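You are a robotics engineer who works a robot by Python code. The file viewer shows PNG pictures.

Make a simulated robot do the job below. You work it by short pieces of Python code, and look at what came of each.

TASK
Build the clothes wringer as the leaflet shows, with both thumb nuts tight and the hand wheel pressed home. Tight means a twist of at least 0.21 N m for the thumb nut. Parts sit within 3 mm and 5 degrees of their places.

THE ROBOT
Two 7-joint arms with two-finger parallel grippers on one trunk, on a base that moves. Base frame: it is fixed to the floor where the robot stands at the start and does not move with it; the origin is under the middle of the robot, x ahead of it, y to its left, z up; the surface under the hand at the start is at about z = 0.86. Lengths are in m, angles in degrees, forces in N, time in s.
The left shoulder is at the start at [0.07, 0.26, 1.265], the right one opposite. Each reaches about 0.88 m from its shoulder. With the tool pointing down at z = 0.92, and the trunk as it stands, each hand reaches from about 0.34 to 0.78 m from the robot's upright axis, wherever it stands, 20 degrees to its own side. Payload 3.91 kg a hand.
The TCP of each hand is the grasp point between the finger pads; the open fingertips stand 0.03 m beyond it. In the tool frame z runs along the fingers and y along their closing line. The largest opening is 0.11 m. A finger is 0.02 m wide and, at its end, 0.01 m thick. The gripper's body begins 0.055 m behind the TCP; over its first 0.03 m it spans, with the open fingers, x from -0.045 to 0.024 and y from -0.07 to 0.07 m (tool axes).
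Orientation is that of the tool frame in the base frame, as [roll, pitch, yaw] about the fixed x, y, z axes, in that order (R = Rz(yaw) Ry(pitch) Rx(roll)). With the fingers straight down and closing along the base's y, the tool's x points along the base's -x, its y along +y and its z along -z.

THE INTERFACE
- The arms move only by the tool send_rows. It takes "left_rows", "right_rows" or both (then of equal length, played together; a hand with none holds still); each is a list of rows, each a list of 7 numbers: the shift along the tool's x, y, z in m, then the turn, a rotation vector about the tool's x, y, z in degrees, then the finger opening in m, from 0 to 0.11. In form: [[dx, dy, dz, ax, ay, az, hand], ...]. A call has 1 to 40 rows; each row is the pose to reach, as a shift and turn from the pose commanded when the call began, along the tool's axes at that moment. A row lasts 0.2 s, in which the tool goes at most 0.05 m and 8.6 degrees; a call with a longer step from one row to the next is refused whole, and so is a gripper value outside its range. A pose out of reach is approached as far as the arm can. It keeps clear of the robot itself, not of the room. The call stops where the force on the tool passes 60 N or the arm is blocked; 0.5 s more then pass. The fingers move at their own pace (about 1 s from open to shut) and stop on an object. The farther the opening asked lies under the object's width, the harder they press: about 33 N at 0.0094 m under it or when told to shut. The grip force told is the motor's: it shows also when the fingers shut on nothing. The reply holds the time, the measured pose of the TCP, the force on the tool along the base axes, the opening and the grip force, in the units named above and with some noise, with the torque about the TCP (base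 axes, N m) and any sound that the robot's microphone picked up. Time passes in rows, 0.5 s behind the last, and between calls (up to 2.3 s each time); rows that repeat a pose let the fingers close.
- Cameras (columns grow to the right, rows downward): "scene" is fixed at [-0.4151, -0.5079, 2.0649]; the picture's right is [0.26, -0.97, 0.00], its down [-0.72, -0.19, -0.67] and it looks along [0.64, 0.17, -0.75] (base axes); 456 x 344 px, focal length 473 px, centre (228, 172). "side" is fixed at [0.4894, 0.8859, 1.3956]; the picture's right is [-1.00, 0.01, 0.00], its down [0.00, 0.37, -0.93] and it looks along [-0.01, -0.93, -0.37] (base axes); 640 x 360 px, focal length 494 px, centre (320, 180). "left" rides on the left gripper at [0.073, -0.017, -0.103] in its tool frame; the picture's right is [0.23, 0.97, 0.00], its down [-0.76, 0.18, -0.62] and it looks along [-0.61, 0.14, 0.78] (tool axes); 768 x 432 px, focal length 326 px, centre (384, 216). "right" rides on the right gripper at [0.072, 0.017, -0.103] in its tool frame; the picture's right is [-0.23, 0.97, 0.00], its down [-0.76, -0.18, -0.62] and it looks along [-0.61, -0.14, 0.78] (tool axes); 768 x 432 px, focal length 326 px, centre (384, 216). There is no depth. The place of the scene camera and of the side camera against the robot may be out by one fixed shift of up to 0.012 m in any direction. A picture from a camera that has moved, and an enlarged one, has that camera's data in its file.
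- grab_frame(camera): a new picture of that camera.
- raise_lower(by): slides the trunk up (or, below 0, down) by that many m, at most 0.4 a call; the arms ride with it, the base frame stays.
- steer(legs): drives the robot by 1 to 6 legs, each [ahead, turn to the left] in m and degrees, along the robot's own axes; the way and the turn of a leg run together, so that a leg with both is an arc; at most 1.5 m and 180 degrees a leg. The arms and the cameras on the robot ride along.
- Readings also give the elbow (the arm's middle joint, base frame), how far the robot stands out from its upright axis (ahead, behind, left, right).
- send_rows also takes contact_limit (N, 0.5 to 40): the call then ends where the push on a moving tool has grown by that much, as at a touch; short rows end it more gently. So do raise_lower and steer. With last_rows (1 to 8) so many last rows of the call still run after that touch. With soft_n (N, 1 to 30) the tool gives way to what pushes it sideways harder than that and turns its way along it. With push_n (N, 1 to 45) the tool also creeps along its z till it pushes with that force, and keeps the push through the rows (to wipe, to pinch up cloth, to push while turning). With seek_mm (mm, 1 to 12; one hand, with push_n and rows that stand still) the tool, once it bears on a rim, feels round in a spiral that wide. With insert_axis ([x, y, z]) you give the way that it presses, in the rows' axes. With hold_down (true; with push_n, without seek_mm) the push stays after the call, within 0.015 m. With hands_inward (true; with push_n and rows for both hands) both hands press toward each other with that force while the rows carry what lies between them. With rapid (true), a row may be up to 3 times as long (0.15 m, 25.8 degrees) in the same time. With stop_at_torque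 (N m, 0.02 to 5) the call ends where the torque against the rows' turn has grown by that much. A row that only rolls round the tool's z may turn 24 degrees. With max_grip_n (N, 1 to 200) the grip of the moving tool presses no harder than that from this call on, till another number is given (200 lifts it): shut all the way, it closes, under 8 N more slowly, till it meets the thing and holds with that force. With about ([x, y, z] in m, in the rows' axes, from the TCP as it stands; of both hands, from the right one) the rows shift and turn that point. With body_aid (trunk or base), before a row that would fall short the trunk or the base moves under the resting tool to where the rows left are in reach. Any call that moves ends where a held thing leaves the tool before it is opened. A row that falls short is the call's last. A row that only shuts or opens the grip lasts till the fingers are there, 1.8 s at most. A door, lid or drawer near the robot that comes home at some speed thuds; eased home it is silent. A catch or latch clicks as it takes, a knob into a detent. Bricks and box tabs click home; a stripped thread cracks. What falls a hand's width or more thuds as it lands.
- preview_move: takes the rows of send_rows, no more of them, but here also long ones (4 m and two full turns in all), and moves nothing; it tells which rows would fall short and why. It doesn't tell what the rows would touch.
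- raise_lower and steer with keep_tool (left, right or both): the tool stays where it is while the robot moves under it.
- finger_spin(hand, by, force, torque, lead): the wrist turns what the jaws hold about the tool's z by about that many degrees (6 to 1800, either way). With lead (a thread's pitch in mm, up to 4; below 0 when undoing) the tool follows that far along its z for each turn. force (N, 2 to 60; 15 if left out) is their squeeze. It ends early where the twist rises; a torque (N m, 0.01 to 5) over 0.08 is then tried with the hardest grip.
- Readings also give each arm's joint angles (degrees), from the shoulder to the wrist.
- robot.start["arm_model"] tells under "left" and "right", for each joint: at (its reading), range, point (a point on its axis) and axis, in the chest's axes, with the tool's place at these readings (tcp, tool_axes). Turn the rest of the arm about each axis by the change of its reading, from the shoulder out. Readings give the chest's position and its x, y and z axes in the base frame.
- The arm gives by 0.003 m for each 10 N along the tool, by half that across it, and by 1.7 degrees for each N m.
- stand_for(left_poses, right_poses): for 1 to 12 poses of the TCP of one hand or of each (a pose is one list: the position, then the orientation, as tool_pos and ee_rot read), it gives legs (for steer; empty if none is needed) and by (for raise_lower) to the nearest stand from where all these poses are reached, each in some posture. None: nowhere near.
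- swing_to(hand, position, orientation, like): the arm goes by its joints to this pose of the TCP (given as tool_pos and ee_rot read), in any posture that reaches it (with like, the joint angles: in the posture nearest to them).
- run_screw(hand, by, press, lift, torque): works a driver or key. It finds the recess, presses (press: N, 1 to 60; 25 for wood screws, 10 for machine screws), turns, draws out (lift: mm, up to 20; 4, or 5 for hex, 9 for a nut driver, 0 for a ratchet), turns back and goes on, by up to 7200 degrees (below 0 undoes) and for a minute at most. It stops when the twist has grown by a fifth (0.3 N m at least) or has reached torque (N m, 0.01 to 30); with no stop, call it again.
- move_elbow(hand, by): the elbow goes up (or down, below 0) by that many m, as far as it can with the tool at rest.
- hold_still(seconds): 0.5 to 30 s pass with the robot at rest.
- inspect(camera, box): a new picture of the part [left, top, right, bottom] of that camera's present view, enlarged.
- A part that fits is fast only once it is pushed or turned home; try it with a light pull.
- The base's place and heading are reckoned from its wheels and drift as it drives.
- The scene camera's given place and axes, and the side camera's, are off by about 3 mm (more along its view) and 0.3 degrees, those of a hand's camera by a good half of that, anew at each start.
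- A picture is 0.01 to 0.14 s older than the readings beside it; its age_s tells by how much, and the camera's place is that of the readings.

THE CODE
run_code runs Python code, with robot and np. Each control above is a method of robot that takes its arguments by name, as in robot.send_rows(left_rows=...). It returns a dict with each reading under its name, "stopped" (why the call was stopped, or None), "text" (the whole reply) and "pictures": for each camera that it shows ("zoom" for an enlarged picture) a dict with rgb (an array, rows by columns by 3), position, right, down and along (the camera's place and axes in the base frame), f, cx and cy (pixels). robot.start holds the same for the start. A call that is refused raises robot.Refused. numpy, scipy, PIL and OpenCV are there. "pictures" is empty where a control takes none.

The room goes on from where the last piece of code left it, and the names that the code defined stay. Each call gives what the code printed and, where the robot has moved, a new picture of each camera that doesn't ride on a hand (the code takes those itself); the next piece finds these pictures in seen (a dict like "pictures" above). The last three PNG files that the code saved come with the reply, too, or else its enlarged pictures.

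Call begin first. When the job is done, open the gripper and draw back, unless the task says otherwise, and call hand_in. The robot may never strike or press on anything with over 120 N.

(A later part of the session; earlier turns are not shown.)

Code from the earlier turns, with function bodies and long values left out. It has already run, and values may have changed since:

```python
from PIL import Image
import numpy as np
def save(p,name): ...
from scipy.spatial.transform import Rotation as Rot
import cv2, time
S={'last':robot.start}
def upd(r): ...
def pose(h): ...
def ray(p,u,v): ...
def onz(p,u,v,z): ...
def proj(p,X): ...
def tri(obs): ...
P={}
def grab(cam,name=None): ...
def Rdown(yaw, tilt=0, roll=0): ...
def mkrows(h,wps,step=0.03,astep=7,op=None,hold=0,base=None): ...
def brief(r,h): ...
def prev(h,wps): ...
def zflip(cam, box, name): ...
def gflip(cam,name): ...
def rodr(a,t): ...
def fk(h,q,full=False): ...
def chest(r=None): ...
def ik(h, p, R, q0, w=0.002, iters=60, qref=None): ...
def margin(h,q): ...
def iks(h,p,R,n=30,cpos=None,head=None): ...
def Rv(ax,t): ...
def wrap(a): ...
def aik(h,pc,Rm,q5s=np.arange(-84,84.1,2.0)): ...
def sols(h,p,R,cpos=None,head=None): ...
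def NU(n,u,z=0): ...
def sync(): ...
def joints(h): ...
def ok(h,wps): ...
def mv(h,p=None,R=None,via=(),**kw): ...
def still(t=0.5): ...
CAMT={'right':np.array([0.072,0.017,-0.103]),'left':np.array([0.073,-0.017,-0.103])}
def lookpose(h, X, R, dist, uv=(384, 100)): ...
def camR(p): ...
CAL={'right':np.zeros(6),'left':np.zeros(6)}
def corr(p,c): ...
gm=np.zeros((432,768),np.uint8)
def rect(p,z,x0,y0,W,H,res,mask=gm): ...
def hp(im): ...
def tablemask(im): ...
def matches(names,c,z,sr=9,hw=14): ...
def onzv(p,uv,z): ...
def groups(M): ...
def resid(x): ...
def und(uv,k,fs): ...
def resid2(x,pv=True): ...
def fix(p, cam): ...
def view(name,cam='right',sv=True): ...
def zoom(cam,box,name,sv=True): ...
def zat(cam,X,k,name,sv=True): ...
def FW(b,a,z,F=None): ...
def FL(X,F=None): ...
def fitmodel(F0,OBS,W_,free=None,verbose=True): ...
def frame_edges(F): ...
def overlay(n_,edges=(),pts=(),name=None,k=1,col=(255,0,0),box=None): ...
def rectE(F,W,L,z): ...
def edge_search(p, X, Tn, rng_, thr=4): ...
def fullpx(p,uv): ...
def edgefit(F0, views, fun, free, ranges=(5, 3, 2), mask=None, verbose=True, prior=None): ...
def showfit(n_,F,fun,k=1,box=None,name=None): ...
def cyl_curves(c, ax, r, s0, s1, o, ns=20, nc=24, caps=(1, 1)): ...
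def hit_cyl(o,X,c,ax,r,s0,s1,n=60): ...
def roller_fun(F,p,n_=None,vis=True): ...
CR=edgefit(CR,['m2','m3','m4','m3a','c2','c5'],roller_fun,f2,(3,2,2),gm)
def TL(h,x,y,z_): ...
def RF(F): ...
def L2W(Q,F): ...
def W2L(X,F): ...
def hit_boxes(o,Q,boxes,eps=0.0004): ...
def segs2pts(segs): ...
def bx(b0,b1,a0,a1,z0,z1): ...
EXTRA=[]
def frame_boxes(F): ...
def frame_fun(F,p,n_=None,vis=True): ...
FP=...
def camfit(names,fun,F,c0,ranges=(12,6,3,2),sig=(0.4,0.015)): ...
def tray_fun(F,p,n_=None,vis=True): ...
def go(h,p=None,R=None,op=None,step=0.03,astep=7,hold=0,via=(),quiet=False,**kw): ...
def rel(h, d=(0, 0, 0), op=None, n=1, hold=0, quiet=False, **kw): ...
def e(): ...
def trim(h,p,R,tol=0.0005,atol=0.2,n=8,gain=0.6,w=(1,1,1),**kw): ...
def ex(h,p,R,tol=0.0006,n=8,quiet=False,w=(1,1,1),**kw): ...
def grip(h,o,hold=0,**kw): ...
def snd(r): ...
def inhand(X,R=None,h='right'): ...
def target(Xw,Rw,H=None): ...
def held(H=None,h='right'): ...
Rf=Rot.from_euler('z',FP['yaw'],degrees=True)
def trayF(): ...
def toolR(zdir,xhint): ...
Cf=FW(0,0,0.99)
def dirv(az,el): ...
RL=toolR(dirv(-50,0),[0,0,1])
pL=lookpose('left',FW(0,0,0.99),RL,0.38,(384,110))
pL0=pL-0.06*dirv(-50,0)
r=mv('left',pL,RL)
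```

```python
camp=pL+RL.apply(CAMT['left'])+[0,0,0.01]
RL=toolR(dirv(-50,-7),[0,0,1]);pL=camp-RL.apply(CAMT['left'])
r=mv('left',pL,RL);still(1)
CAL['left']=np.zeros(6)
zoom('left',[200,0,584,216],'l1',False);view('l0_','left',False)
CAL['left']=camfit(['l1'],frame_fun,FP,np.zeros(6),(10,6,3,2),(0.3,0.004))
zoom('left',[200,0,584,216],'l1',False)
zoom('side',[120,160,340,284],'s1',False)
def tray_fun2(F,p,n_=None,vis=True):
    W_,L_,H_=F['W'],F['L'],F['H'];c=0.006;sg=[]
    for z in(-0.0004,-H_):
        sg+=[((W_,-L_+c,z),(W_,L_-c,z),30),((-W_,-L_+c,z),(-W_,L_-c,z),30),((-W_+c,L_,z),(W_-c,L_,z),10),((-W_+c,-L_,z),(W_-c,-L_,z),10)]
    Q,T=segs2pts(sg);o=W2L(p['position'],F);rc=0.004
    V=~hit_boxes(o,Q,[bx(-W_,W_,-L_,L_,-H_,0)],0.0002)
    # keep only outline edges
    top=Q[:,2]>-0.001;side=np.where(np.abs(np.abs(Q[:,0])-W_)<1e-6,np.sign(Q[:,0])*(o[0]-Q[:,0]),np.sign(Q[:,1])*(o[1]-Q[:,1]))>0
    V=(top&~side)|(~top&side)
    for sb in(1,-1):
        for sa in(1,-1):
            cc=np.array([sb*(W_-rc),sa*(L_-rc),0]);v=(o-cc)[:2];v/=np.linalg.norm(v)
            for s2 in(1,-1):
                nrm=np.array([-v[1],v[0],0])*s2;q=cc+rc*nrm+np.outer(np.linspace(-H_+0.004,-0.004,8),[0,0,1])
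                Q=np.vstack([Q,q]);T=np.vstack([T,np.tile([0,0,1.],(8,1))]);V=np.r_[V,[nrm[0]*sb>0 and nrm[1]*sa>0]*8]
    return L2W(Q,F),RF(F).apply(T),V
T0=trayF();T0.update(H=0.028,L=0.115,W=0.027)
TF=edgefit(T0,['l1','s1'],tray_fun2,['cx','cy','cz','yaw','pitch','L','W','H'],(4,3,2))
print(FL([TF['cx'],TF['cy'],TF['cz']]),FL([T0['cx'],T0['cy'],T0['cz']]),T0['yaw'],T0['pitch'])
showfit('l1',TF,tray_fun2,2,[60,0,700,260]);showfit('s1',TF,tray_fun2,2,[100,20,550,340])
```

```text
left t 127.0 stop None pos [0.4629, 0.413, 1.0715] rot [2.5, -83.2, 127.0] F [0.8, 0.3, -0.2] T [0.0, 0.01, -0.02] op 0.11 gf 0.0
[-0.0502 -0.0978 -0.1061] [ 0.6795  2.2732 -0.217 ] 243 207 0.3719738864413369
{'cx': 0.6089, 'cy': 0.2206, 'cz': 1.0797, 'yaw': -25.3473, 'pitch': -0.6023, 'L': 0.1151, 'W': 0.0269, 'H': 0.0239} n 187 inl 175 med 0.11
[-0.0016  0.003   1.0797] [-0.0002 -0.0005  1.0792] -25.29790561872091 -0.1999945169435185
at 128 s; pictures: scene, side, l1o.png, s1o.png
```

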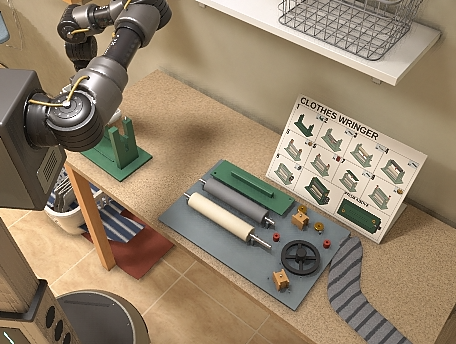

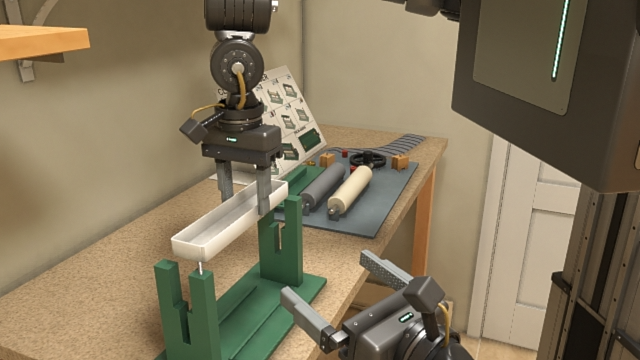

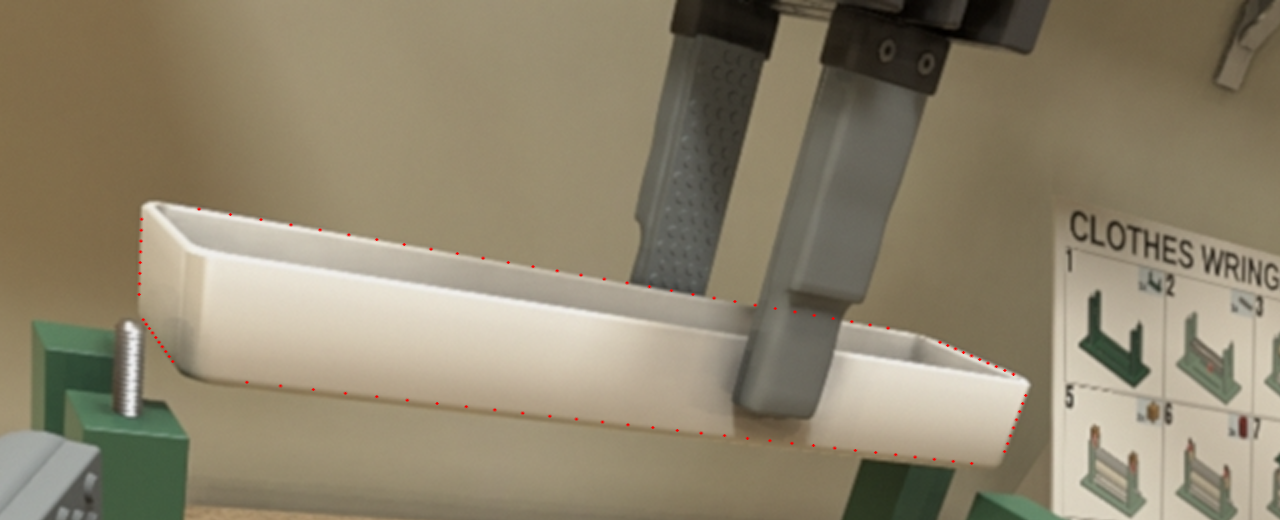

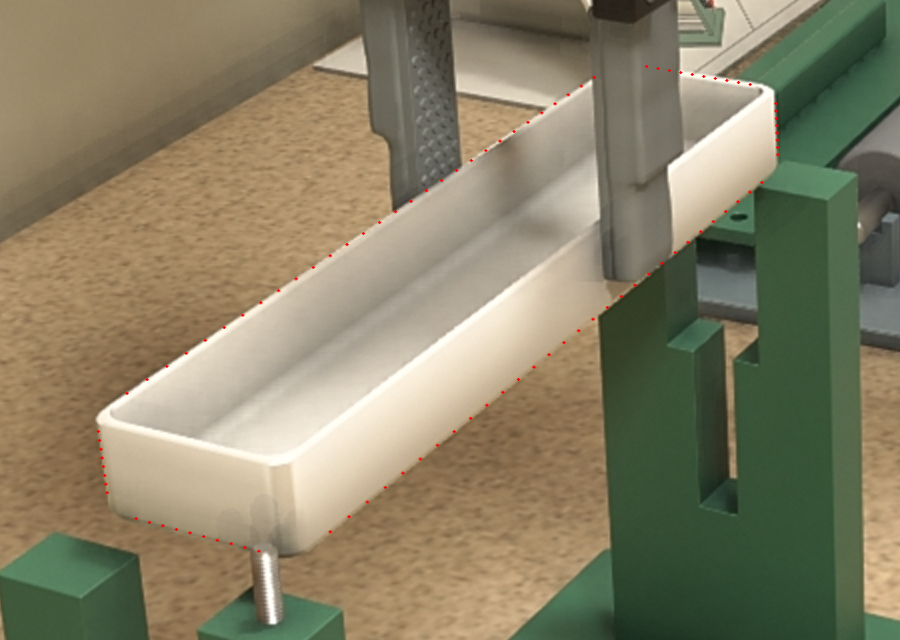

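```python
def F2H(F):
    return inhand([F['cx'],F['cy'],F['cz']],RF(F))
HOLD=F2H(TF);print(HOLD[0],HOLD[1].as_euler('xyz',degrees=True))
def meas_tray():
    zoom('left',[200,0,584,216] if held()[0][2]>0.95 else [200,100,584,316],'l1',False);zoom('side',[120,180,340,304] if held()[0][2]>0.95 else [130,236,350,360],'s1',False)
    T0=trayF();T0.update(H=TF['H'],L=TF['L'],W=TF['W'])
    def fn(F,p,n_=None,vis=True):
        X,T,V=tray_fun2(F,p)
        if vis:V=V&~hit_boxes(W2L(p['position'],FP),W2L(X,FP),frame_boxes(FP),-0.001)
        return X,T,V
    F=edgefit(T0,['l1','s1'],fn,['cx','cy','cz','yaw','pitch'],(3,2))
    print('tray b,a,z',FL([F['cx'],F['cy'],F['cz']]),'pred',FL([T0['cx'],T0['cy'],T0['cz']]));S['fn']=fn
    return F
pt,Rt=target(FW(0,0,1.078),Rf);ex('right',pt,Rt)
F=meas_tray();HOLD=F2H(F)
pt,Rt=target(FW(0,0,1.03),Rf);r=ex('right',pt,Rt,contact_limit=4,step=0.01)
F=meas_tray()
showfit('l1',F,S['fn'],1)
```

```text
[ 0.0278 -0.0015  0.0148] [179.1979   0.0002  90.0483]
right t 133.6 stop None pos [0.5987, 0.1901, 1.0931] rot [179.9, -0.8, 65.2] F [-0.7, 0.0, -0.9] T [-0.03, 0.04, 0.0] op 0.0533 gf 21.9
   err mm [ 0.08 -1.09  0.72]
{'cx': 0.6092, 'cy': 0.2164, 'cz': 1.0779, 'yaw': -24.8262, 'pitch': 0.0424} n 184 inl 172 med 0.12
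tray b,a,z [ 0.0004 -0.0007  1.0779] pred [ 0.0005 -0.001   1.0787]
right t 141.5 stop None pos [0.5972, 0.19, 1.0436] rot [-179.9, -1.2, 64.7] F [-0.6, 0.3, -0.5] T [-0.01, -0.03, 0.01] op 0.0533 gf 22.2
   err mm [-1.38 -0.9  -1.58]
{'cx': 0.6095, 'cy': 0.2158, 'cz': 1.0278, 'yaw': -25.7, 'pitch': 0.3014} n 151 inl 139 med 0.12
tray b,a,z [ 0.001  -0.0011  1.0278] pred [-0.0007 -0.0013  1.0286]
at 141 s; pictures: scene, side, l1o.png
```

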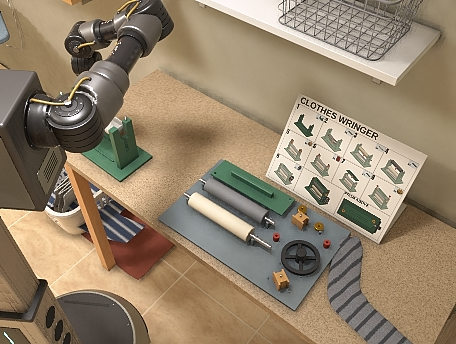

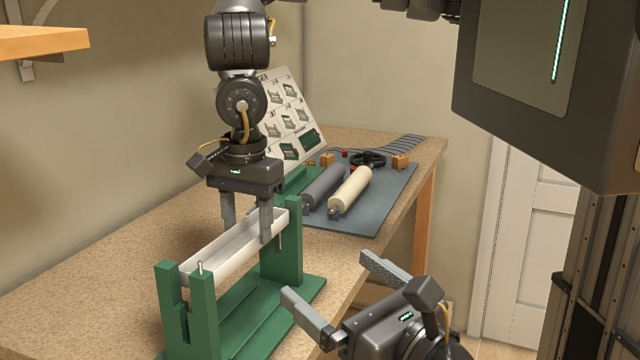

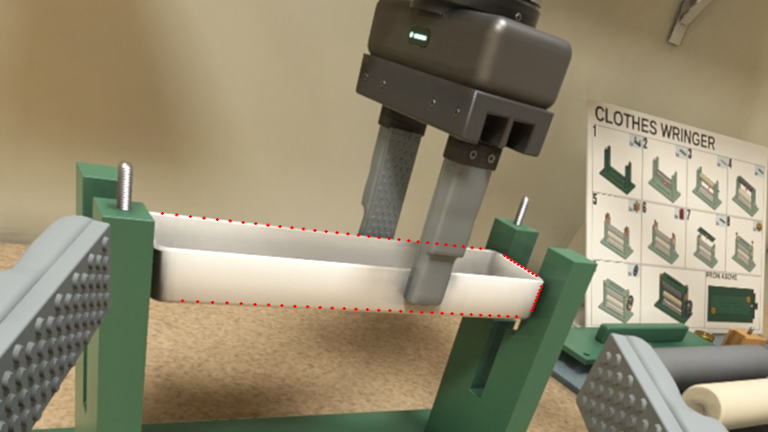

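```python
HOLD=F2H(F)
pt,Rt=target(FW(0,0,0.908),Rf);r=ex('right',pt,Rt,contact_limit=4,step=0.01,n=3);print(joints('right'))
F=meas_tray()
showfit('l1',F,S['fn'],1);view('t6');
```

```text
right t 148.4 stop None pos [0.5973, 0.1925, 0.9249] rot [179.6, -0.6, 65.3] F [-0.2, 0.0, -0.7] T [-0.02, -0.01, 0.02] op 0.0533 gf 22.1
   err mm [0.2  1.15 0.99]
[  83.8   14.4 -120.5   96.4  -58.2  -10.   -64.7]
{'cx': 0.6079, 'cy': 0.2148, 'cz': 0.9065, 'yaw': -24.8173, 'pitch': -0.1734} n 135 inl 122 med 0.2
tray b,a,z [-0.0001 -0.0026  0.9065] pred [-0.0001  0.001   0.9088]
at 148 s; pictures: scene, side, l1o.png, t6.png
```

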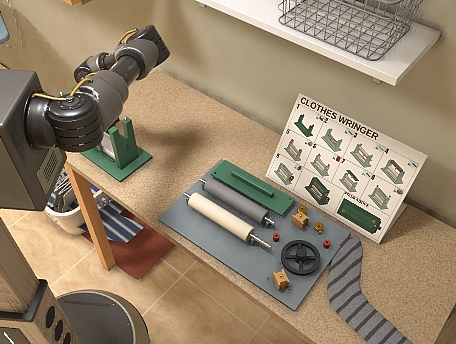

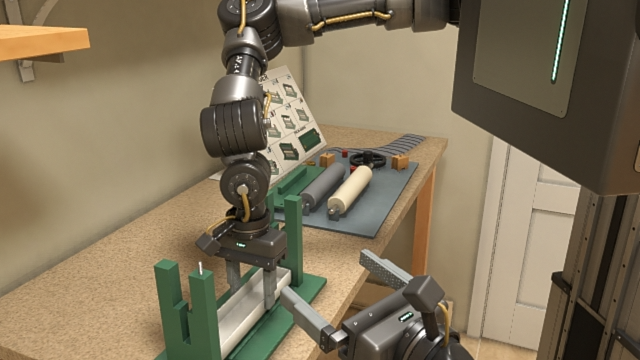

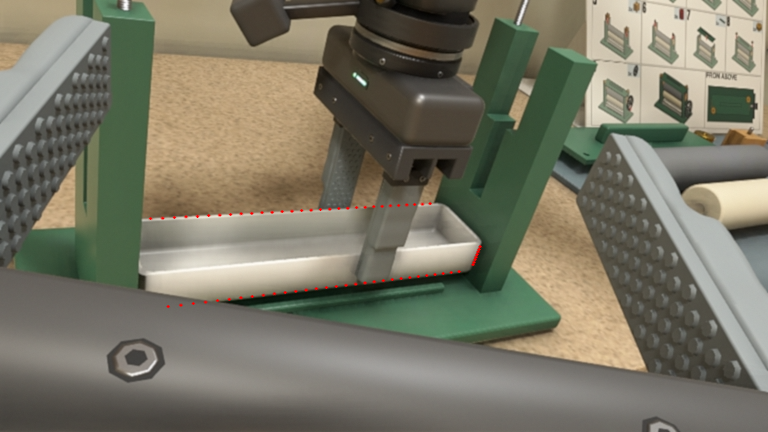

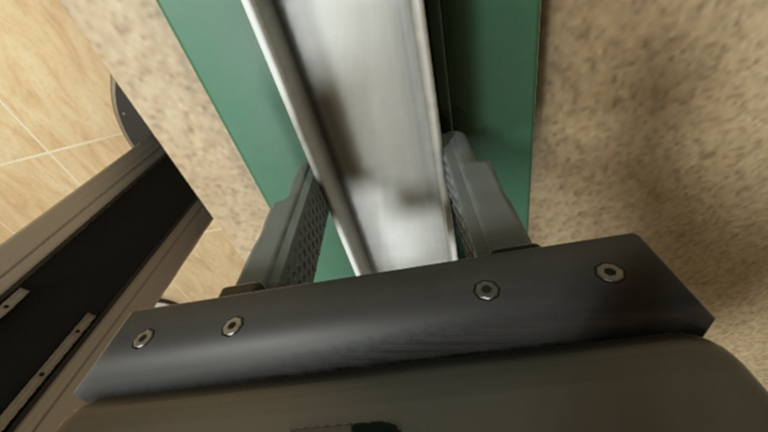

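```python
def both(F1,f1,F2,f2):
    def fn(F,p,n_=None,vis=True):
        A=f1(F1,p);B=f2(F2,p);return np.vstack([A[0],B[0]]),np.vstack([A[1],B[1]]),np.r_[A[2],B[2]]
    return fn
zat('left',FW(0,-0.11,0.91),5,'l2',False);zat('side',FW(0,-0.11,0.9),6,'s2',False)
for n_ in('l2','s2'):showfit(n_,F,both(F,S['fn'],FP,frame_fun),1.5)
c=camfit(['l1'],frame_fun,FP,np.zeros(6),(3,2),(0.3,0.004))
```

```text
[ 0.072  -0.0426 -0.0249] [ 1.0159 -0.5792  1.1378] 237 208 0.28516957687263056
at 148 s; pictures: l2o.png, s2o.png
```

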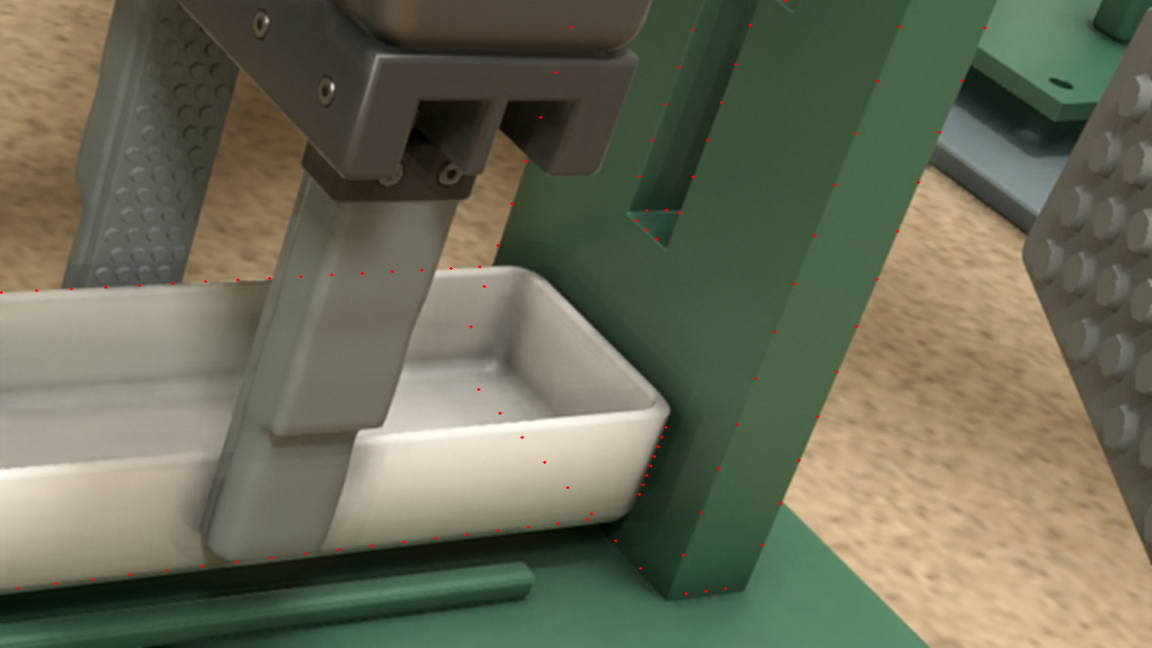

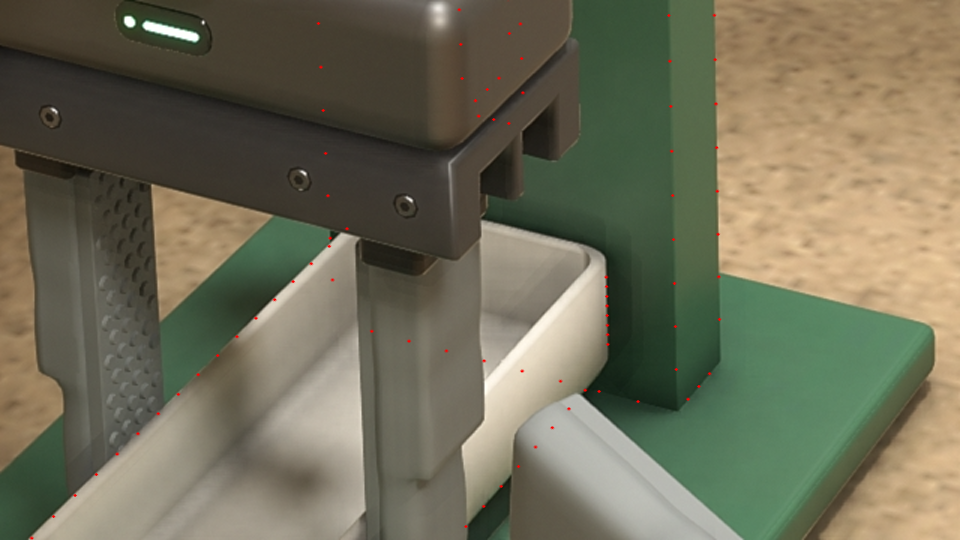

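```python
gmL=np.zeros((432,768),np.uint8)
cv2.fillPoly(gmL,[np.array([(0,432),(0,270),(45,225),(105,200),(180,135),(232,102),(262,106),(258,170),(215,228),(512,278),(482,195),(505,160),(530,165),(570,210),(635,295),(705,385),(768,432)],np.int32)],1)
def masked(fun,m):
    def fn(F,p,n_=None,vis=True):
        X,T,V=fun(F,p,n_,vis)
        if vis:
            q=np.clip(np.round(fullpx(p,proj(p,X))).astype(int),0,[767,431]);V=V&(m[q[:,1],q[:,0]]==0)
        return X,T,V
    return fn
def regL(box=(200,20,640,268),rngs=(4,3,2)):
    CAL['left']=S.get('CL',CAL['left'])
    raw=robot.inspect(camera='left',box=list(box))['pictures']['zoom'];P['lraw']=raw
    CAL['left']=camfit(['lraw'],masked(frame_fun,gmL),FP,CAL['left'],rngs,(0.3,0.004));S['CL']=CAL['left']
    P['l1']=corr(raw,CAL['left']);P['l1'].pop('_f',None)
def occl(fun,eps=0.0002):
    def fn(F,p,n_=None,vis=True):
        X,T,V=fun(F,p,n_,vis)
        if vis:V=V&~hit_boxes(W2L(p['position'],FP),W2L(X,FP),frame_boxes(FP)+EXTRA,eps)
        return X,T,V
    return fn
def meas_tray():
    regL();zat('left',FW(0,-0.09,0.91),4,'l2',False);zoom('side',[130,236,350,360],'s1',False)
    T0=trayF();T0.update(H=TF['H'],L=TF['L'],W=TF['W']);S['fn']=occl(tray_fun2)
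    F=edgefit(T0,['l1','l2','s1'],S['fn'],['cx','cy','cz','yaw','pitch'],(4,3,2))
    print('tray b,a,z',FL([F['cx'],F['cy'],F['cz']]),'pred',FL([T0['cx'],T0['cy'],T0['cz']]))
    return F
F=meas_tray();showfit('l2',F,both(F,S['fn'],FP,frame_fun),1.5);showfit('s1',F,both(F,S['fn'],FP,frame_fun),1.5)
```

```text
[ 0.0379 -0.1168 -0.1092] [1.5332 1.7395 1.0569] 224 197 0.26232409250682576
{'cx': 0.6073, 'cy': 0.2178, 'cz': 0.909, 'yaw': -24.9263, 'pitch': -0.3548} n 191 inl 180 med 0.19
tray b,a,z [-0.0019 -0.0002  0.909 ] pred [-0.0001  0.001   0.9088]
at 148 s; pictures: l2o.png, s1o.png
```

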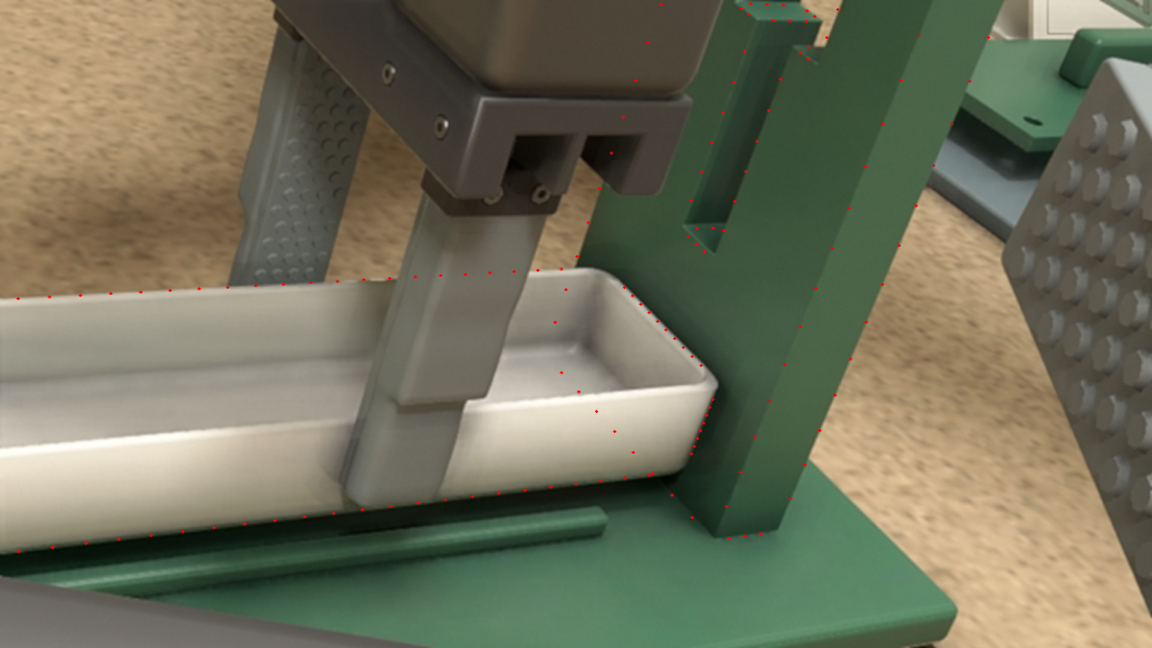

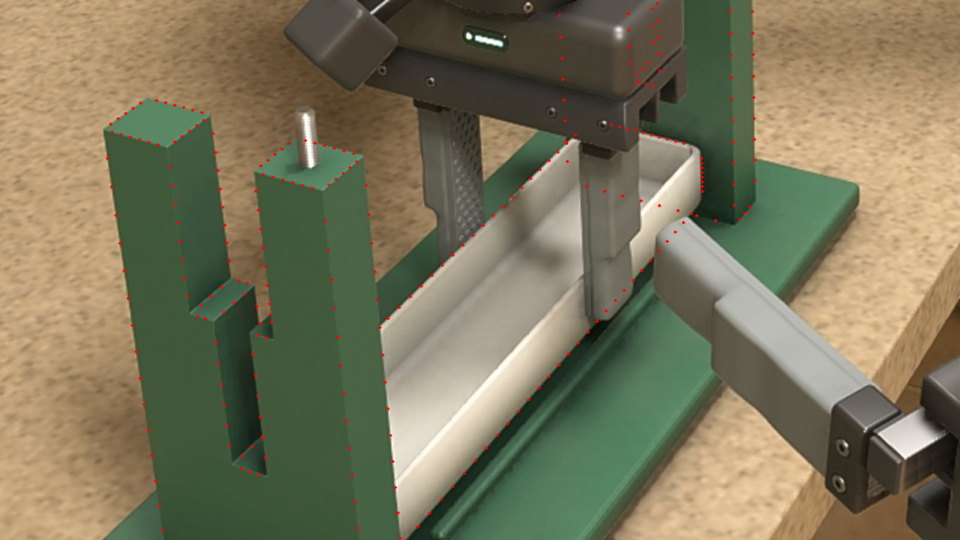

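```python
def FV(b,a,z=0):return Rf.apply([b,a,z])
z0=pose('right')[0][2]
rel('right',FV(0.001,0,-0.004),n=2,contact_limit=4)
r=rel('right',(0,0,-0.012),n=12,contact_limit=3);snd(r)
print('sank',z0-pose('right')[0][2],still(1)['right_force'])
F=meas_tray()
```

```text
right t 149.2 stop None pos [0.5971, 0.1888, 0.9207] rot [179.6, -0.6, 65.3] F [-0.5, 0.2, -0.1] T [-0.02, -0.01, -0.03] op 0.0533 gf 22.3
right t 151.3 stop stopped in row 8 (right hand): the force on the tool changed by as much as was asked; the commanded pose now lies on the row's line, as far along as the tool got pos [0.5973, 0.1911, 0.9161] rot [179.6, -0.7, 65.3] F [-0.8, 0.1, 0.0] T [0.05, -0.01, -0.01] op 0.0533 gf 22.1
  >> right joints allow a turn about the tool's z of: [250.0, -110.0]
  >> stopped in row 8 (right hand): the force on the tool changed by as much as was asked; the commanded pose now lies on the row's line, as far along as the tool got
sank 0.00880000000000003 [0.9, 1.0, 0.1]
[ 0.0704 -0.1453 -0.118 ] [1.8212 2.0267 0.9814] 219 195 0.23469901673972707
{'cx': 0.608, 'cy': 0.2157, 'cz': 0.8997, 'yaw': -24.4632, 'pitch': -0.075} n 163 inl 140 med 0.21
tray b,a,z [-0.0003 -0.0018  0.8997] pred [ 0.0006 -0.0005  0.9001]
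at 152 s; pictures: scene, side, 286_zoom.png, 288_zoom.png, 289_zoom.png
```

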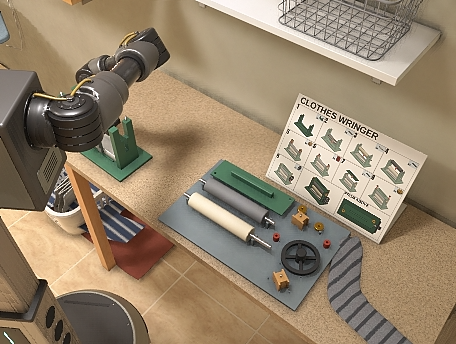

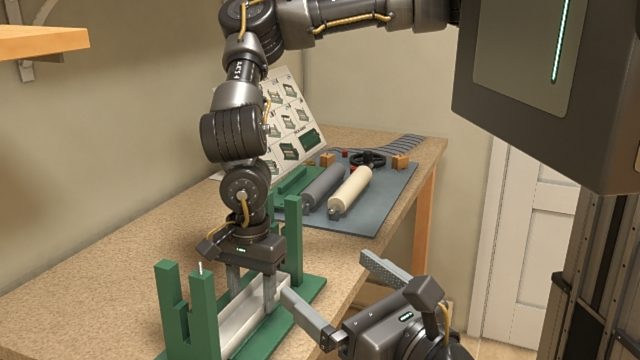

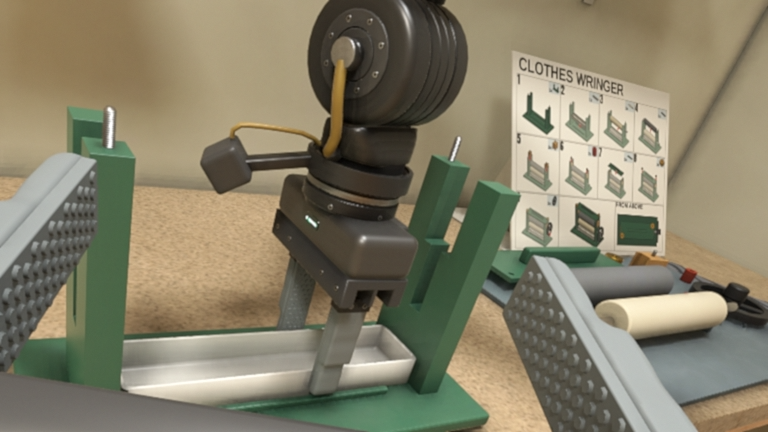

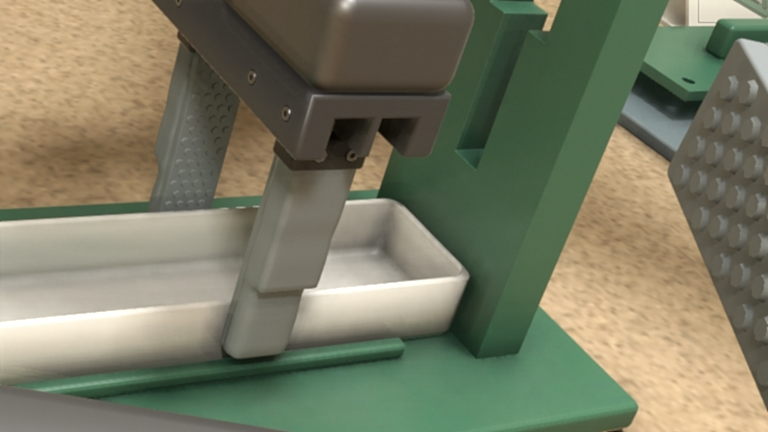

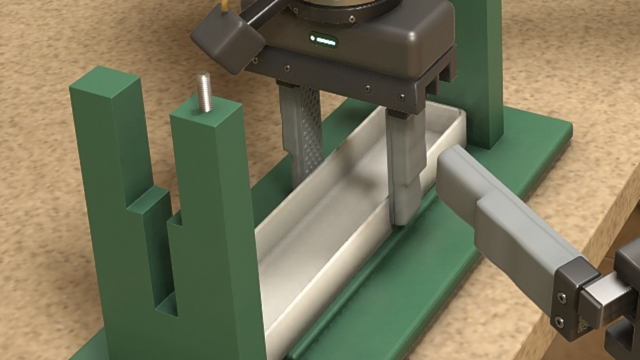

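```python
r=grip('right',0.075,hold=2);snd(r)
r=rel('right',(0,0,0.06),n=6,contact_limit=6)
r=rel('right',(0,0,0.14),n=6)
r=mv('right',FW(0,-0.075,1.10),Rdown(245),op=0.11);still()
view('t7');zat('right',FW(0,-0.118,0.9),4,'t7z')
```

```text
right t 153.4 stop None pos [0.5978, 0.191, 0.9159] rot [-179.9, -0.4, 65.2] F [0.5, 0.1, 0.2] T [0.0, 0.03, -0.02] op 0.0751 gf 0.1
  >> right joints allow a turn about the tool's z of: [250.0, -110.0]
right t 156.3 stop None pos [0.5973, 0.1903, 0.9763] rot [-179.9, -0.4, 65.2] F [-0.2, 0.3, 0.4] T [0.0, -0.02, 0.01] op 0.0751 gf 0.0
right t 158.1 stop None pos [0.5992, 0.1893, 1.1157] rot [-179.9, -0.7, 65.3] F [-0.2, -0.6, -0.7] T [-0.03, 0.0, 0.03] op 0.0751 gf 0.0
right t 158.9 stop None pos [0.5754, 0.1494, 1.1005] rot [-180.0, 0.1, 64.8] F [-0.4, -0.2, 0.3] T [0.02, -0.03, 0.03] op 0.1099 gf 0.1
at 159 s; pictures: scene, side, t7.png, t7z.png
```

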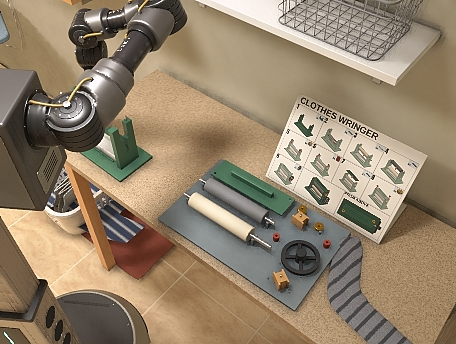

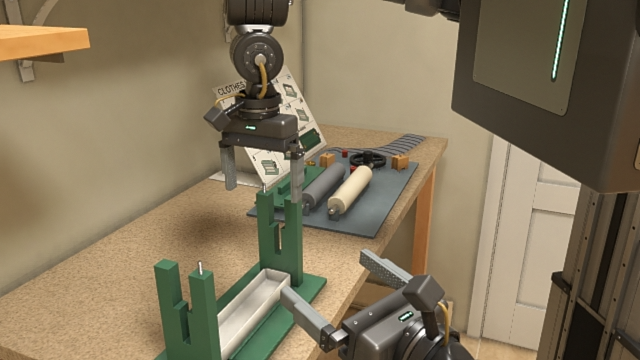

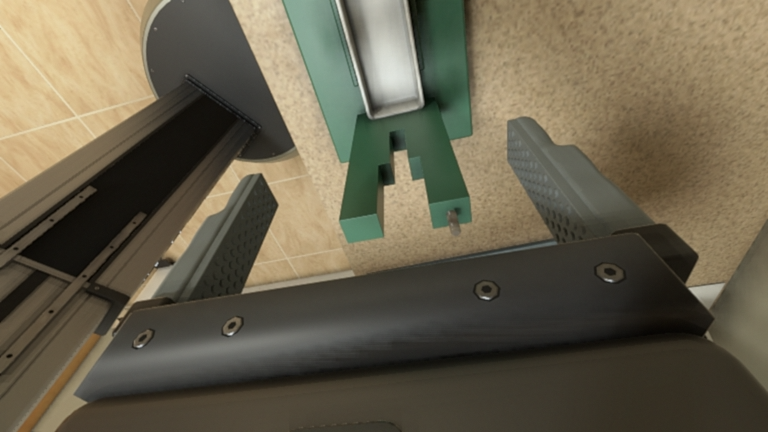

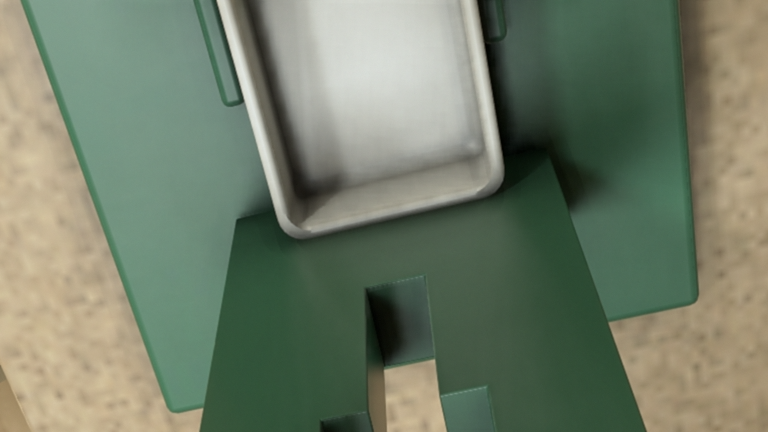

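```python
def regR(n_,rngs=(4,3,2),m=None,fun=None):
    # register a right-camera picture on the frame (camera pose free)
    c=camfit([n_],masked(fun or frame_fun,gm if m is None else m),FP,np.zeros(6),rngs,(0.15,0.003))
    P[n_]=corr(P[n_],c);return c
r=mv('right',FW(0.0,-0.02,1.12),Rdown(155));still()
zoom('right',[130,0,640,287],'t8',False);c=regR('t8')
c7=regR('t7');P['t7z']=corr(P['t7z'],c7)
regL();zoom('side',[130,236,350,360],'s1',False)
F.update(cz=0.898)
F=edgefit(F,['t8','t7z','l1','s1'],occl(tray_fun2),['cx','cy','cz','yaw','pitch'],(4,3,2))
print('tray b,a,z',FL([F['cx'],F['cy'],F['cz']]))
F_=edgefit(F,['t8'],occl(tray_fun2),['cx','cy','L','yaw'],(3,2));print(FL([F_['cx'],F_['cy'],F_['cz']]))
showfit('t8',F,both(F,occl(tray_fun2),FP,frame_fun),1.6)
```

```text
right t 162.4 stop None pos [0.6006, 0.1993, 1.1205] rot [179.8, 0.0, -25.2] F [0.7, -0.4, -0.1] T [0.01, 0.04, 0.0] op 0.1099 gf 0.0
[-0.0551  0.0261  0.0844] [-0.5306 -0.242   0.2031] 234 220 0.2882480765623992
[ 0.2913 -0.0327 -0.0124] [-1.1998  0.2248 -0.8666] 169 156 0.1718047453518333
[ 0.032  -0.1803 -0.1255] [2.0567 1.723  0.9334] 217 193 0.29447062583977224
{'cx': 0.6089, 'cy': 0.2162, 'cz': 0.8993, 'yaw': -24.7248, 'pitch': -0.0264} n 241 inl 186 med 0.21
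tray b,a,z [ 0.0002 -0.001   0.8993]
{'cx': 0.6088, 'cy': 0.216, 'L': 0.1156, 'yaw': -24.7096} n 86 inl 86 med 0.08
[ 0.0002 -0.0012  0.8993]
at 163 s; pictures: scene, side, t8o.png
```

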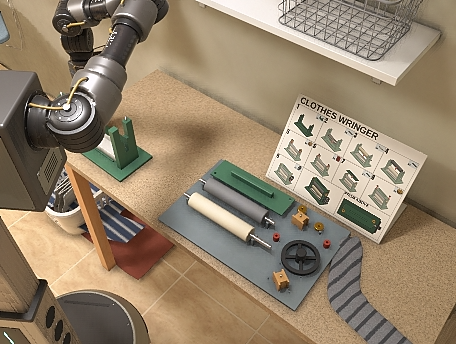

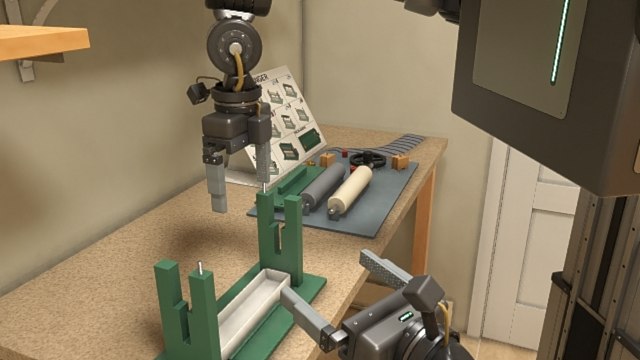

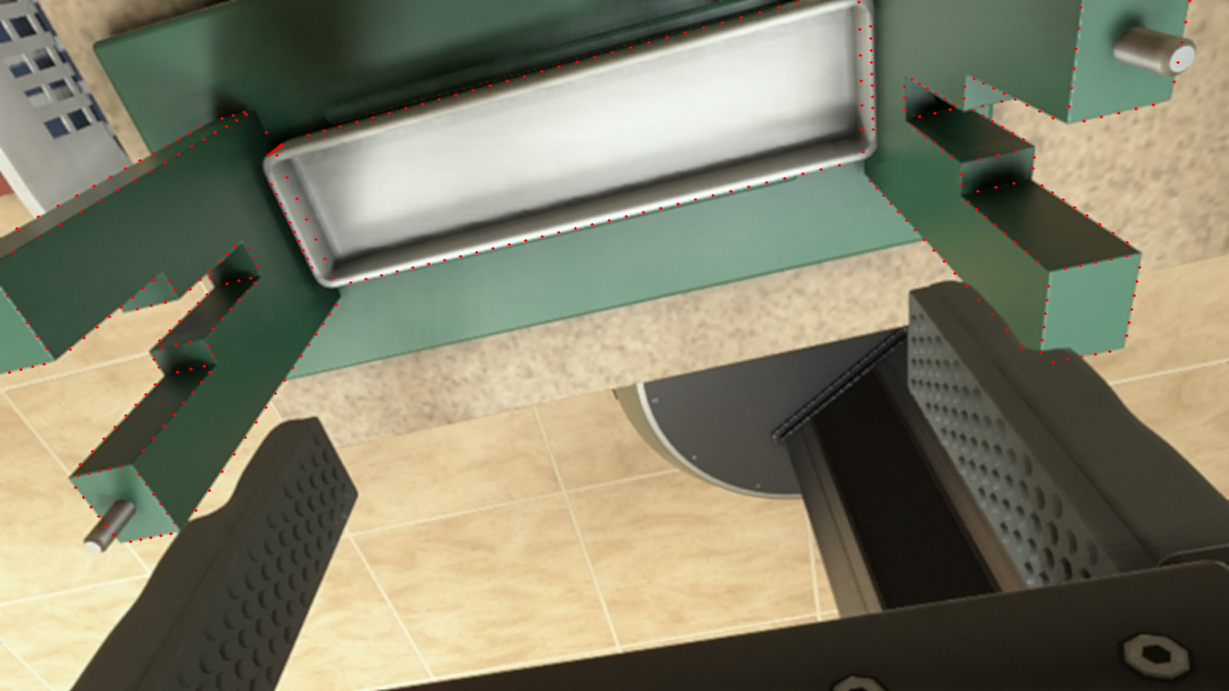

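```python
EXTRA.append(bx(-0.027,0.027,-0.116,0.114,0.872,0.899))
def RP(F,a,z,b=0):return FW(b,a,z,F)
r=mv('right',RP(CR,-0.005,1.05,0.0),Rdown(157.3),via=[([0.58,-0.05,1.13],None),([0.54,-0.17,1.05],None)]);still()
view('r1')
r=mv('right',RP(CR,-0.006,1.0),Rdown(CR['yaw']+270),op=0.062);still();print(joints('right'))
view('r2')
def gmask(o):
    # gripper outline in the right camera for opening o
    m=np.zeros((432,768),np.uint8);p0=dict(position=CAMT['right'],right=np.array([-0.23,0.97,0]),down=np.array([-0.76,-0.18,-0.62]),along=np.array([-0.61,-0.14,0.78]),f=326.3,cx=384,cy=216)
    cv2.fillPoly(m,[np.array([(0,432),(60,400),(125,305),(640,228),(725,325),(768,370),(768,432)],np.int32)],1)
    for sg in(1,-1):
        pts=np.array([(x,sg*(o/2+y),z) for x in(-0.012,0.012) for y in(-0.002,0.017) for z in(-0.055,0.032)])
        cv2.fillConvexPoly(m,cv2.convexHull(proj(p0,pts).astype(np.int32)),1)
    return m
C1=edgefit(CR,['r1'],roller_fun,['cx','cy','yaw'],(3,2),gm)
C2=edgefit(CR,['r2'],roller_fun,['cx','cy','yaw'],(3,2),gmask(0.062))
showfit('r2',C2,masked(roller_fun,gmask(0.062)))
```

```text
right t 167.6 stop None pos [0.3933, -0.274, 1.0483] rot [-179.6, -0.1, -22.8] F [0.0, -0.2, -0.3] T [-0.04, 0.03, 0.0] op 0.1099 gf 0.1
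right t 171.2 stop None pos [0.3983, -0.2759, 0.9991] rot [-179.8, 0.2, 67.7] F [-0.2, 0.0, 0.7] T [0.0, 0.01, 0.01] op 0.062 gf 0.1
[  76.   103.4 -108.5  124.6  -61.3  -14.7 -131.1]
{'cx': 0.3993, 'cy': -0.2697, 'yaw': -22.5048} n 119 inl 89 med 0.18
{'cx': 0.3988, 'cy': -0.2681, 'yaw': -22.6806} n 63 inl 61 med 0.14
at 172 s; pictures: scene, side, r1.png, r2.png, r2o.png
```

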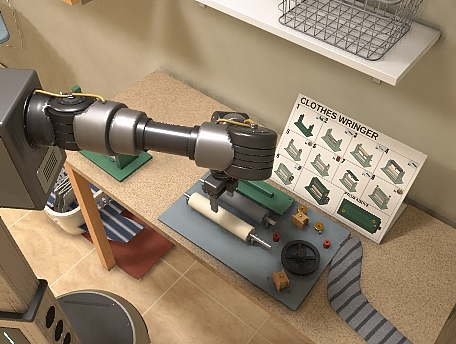

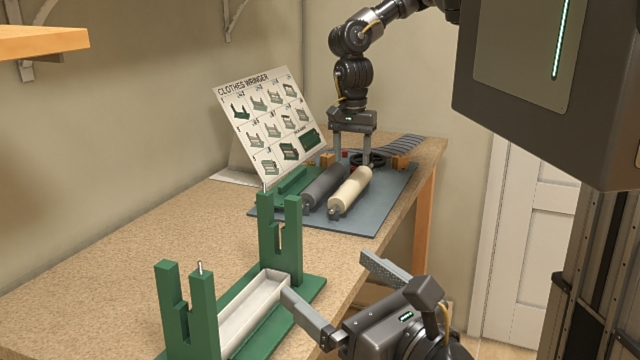

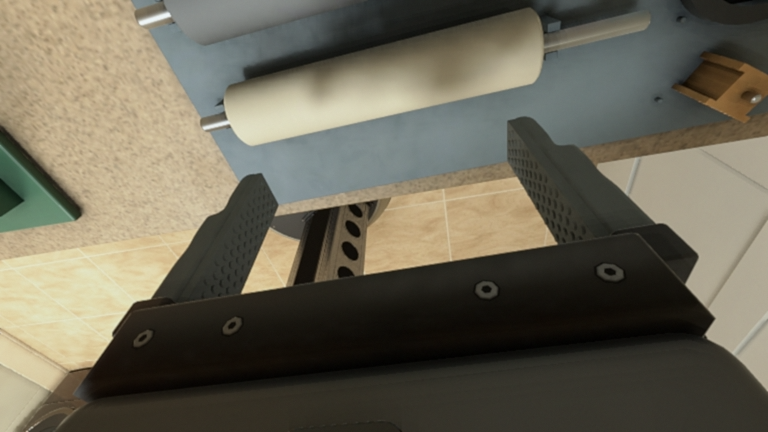

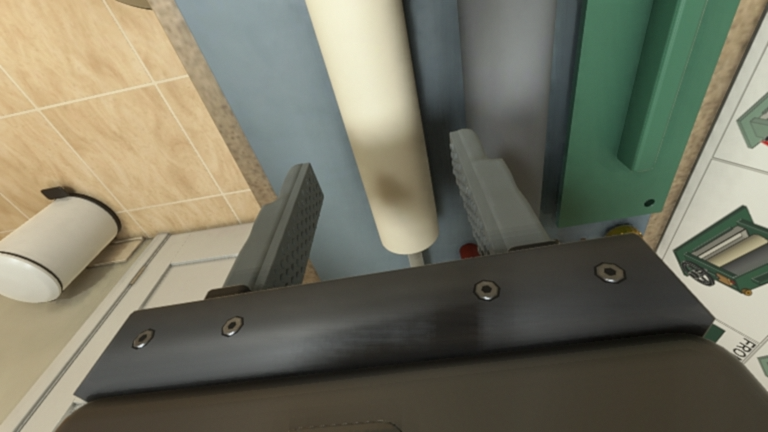

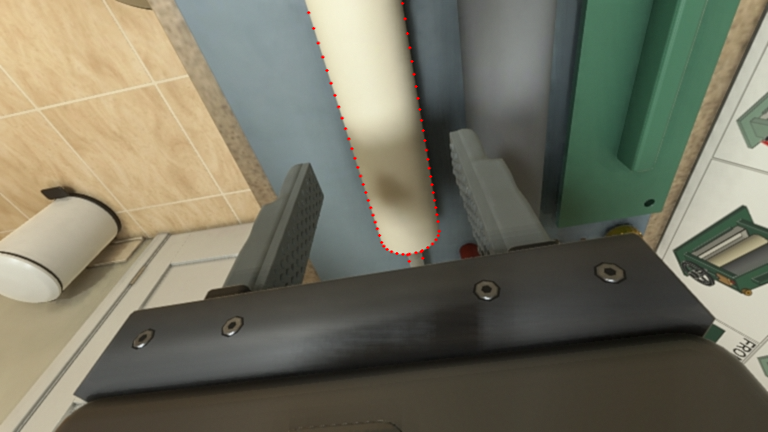

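```python
Cg=dict(CR);Cg.update(cx=0.3988,cy=-0.2692,yaw=-22.65)
Rg=Rdown(Cg['yaw']+270)
ex('right',RP(Cg,-0.007,0.965),Rg,n=2)
r=ex('right',RP(Cg,-0.007,0.9145),Rg,contact_limit=6,step=0.01,n=3);assert not r['stopped']
F0=np.array(still(1)['right_force'])
r=grip('right',0.0,hold=1,max_grip_n=45);snd(r)
HOLD=F2H(Cg);print(HOLD[0],HOLD[1].as_euler('xyz',degrees=True))
r=rel('right',(0,0,0.03),n=6,contact_limit=15);snd(r)
r=rel('right',(0,0,0.06),n=4);snd(r)
r=still(1);print(np.array(r['right_force'])-F0,r['right_ft_torque'])
view('r3');
```

```text
right t 175.0 stop None pos [0.3942, -0.275, 0.9664] rot [179.7, 0.1, 67.3] F [0.0, -0.3, -0.9] T [0.02, 0.06, 0.0] op 0.062 gf 0.0
   err mm [-1.9   0.66  1.4 ]
right t 179.5 stop None pos [0.3964, -0.2776, 0.9133] rot [-179.6, 0.0, 67.2] F [-0.2, -0.2, 0.0] T [0.01, -0.01, -0.02] op 0.062 gf 0.1
   err mm [ 0.3  -1.94 -1.2 ]
right t 181.7 stop None pos [0.3943, -0.2767, 0.9133] rot [-180.0, -0.3, 67.2] F [-0.3, -2.1, 1.0] T [0.07, 0.0, -0.03] op 0.0466 gf 32.9
  >> right joints allow a turn about the tool's z of: [310.0, -30.0]
[0.0086 0.0012 0.0128] [179.7     -0.0008  89.85  ]
right t 183.5 stop None pos [0.3955, -0.2774, 0.945] rot [-179.9, -0.2, 67.2] F [-0.1, -0.5, -6.5] T [-0.06, 0.01, 0.02] op 0.0466 gf 32.9
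  >> right joints allow a turn about the tool's z of: [300.0, -30.0]
right t 184.8 stop None pos [0.3965, -0.2778, 1.0032] rot [-179.9, -0.2, 67.2] F [-0.1, 0.8, -7.2] T [-0.02, -0.01, -0.01] op 0.0466 gf 33.2
  >> right joints allow a turn about the tool's z of: [300.0, -40.0]
[ 0.7  1.2 -7.8] [0.03, 0.04, -0.01]
at 186 s; pictures: scene, side, r3.png
```

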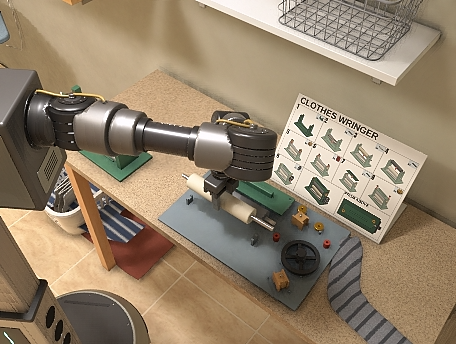

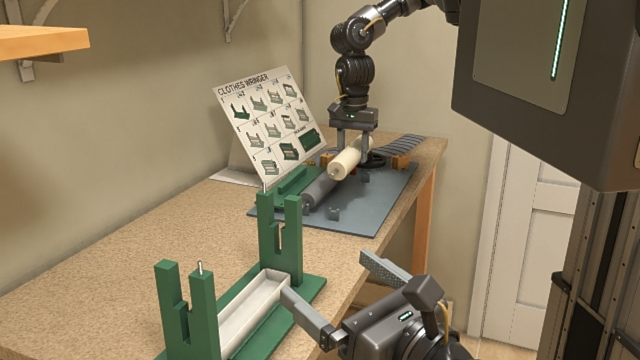

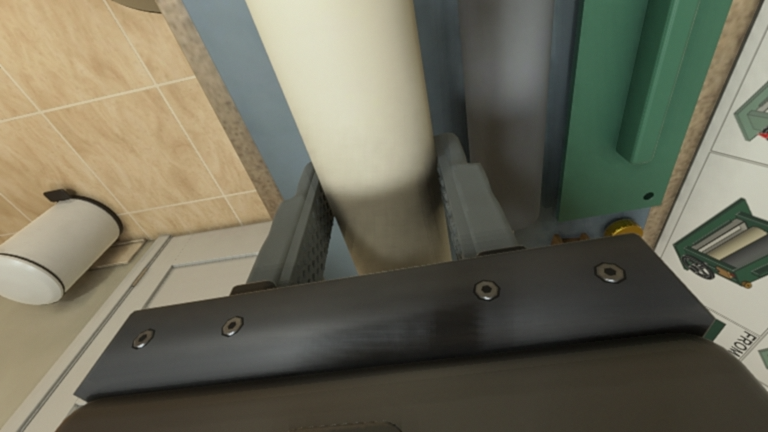

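```python
HOLD=(np.array([0.0086,0.0,0.0128]),Rot.from_euler('xyz',[179.8,0,90],degrees=True))
pt,Rt=target(FW(0,0,1.12),Rf)
via=[([0.50,-0.24,1.04],None),([0.57,-0.17,1.09],None),([0.58,-0.11,1.135],Rt)]
r=mv('right',pt,Rt,via=via,step=0.022);snd(r);print(joints('right'))
pt,Rt=target(FW(0,0,1.07),Rf);ex('right',pt,Rt,n=2,step=0.012)
def heldF(**kw):
    X,R=held();e=R.as_euler('ZXY',degrees=True);return dict(cx=X[0],cy=X[1],cz=X[2],yaw=e[0],pitch=e[1],**kw)
def meas_roller(G,show=True,free=('cx','cy','cz','yaw','pitch')):
    R0=heldF(R=0.024,L=0.11,r=0.006,aL=G['aL'],aR=G['aR']);z=R0['cz']
    regL();zat('left',FW(0,-0.135,z),5,'l2',False);zat('left',FW(0,0.12,z),4,'l3',False)
    zat('side',FW(0,0.03,z),2.9,'s1',False);zat('side',FW(0,0.125,z),6,'s2',False);zat('side',FW(0,-0.125,z),6,'s3',False)
    def fn(F,p,n_=None,vis=True):
        return (masked(occl(roller_fun),gmL) if n_[0]=='l' else occl(roller_fun))(F,p,n_,vis)
    F=edgefit(R0,['l1','l2','l3','s1','s2','s3'],fn,list(free),(4,3,2))
    print('roller b,a,z',FL([F['cx'],F['cy'],F['cz']]),'pred',FL([R0['cx'],R0['cy'],R0['cz']]),round(R0['yaw'],2),round(R0['pitch'],2))
    print(' shaft at slots',np.round(FL(L2W([0,0.128,0],F))*1000,1),np.round(FL(L2W([0,-0.128,0],F))*1000,1))
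    if show:
        ims=[]
        for n_ in('l3','l2','s2','s3'):showfit(n_,F,both(F,lambda F_,p:fn(F_,p,n_),FP,frame_fun),1,name='tmp');ims.append(cv2.resize(np.array(Image.open('tmp.png')),(768,432)))
        import os;os.remove('tmp.png');Image.fromarray(np.vstack([np.hstack(ims[:2]),np.hstack(ims[2:])])).save('quad.png')
    return F
F=meas_roller(CR,free=('cx','cy','cz','yaw','pitch','L','aL','aR'))
```

```text
right t 192.7 stop None pos [0.6034, 0.2094, 1.131] rot [-179.9, -0.2, 65.1] F [0.3, -0.1, -7.2] T [-0.02, 0.04, 0.02] op 0.0466 gf 33.3
  >> right joints allow a turn about the tool's z of: [220.0, -120.0]
[ 107.5   15.1 -112.4  108.9  -67.8   10.2  -53.1]
right t 196.3 stop None pos [0.6063, 0.2098, 1.0844] rot [-179.9, -0.1, 65.1] F [-1.1, 0.2, -7.6] T [-0.06, 0.03, 0.01] op 0.0466 gf 32.9
   err mm [0.85 0.43 1.63]
[-0.053  -0.1832 -0.1418] [1.9594 1.3115 0.966 ] 212 190 0.34439445903703336
{'cx': 0.6093, 'cy': 0.2186, 'cz': 1.0685, 'yaw': -24.7489, 'pitch': -0.4657, 'L': 0.1105, 'aL': 0.1431, 'aR': 0.1831} n 508 inl 392 med 0.14
roller b,a,z [-0.0004  0.0013  1.0685] pred [0.0006 0.0007 1.0716] -24.9 -0.1
 shaft at slots [  -1.   129.3 1067.4] [   0.2 -126.7 1069.5]
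at 196 s; pictures: scene, side, quad.png
```

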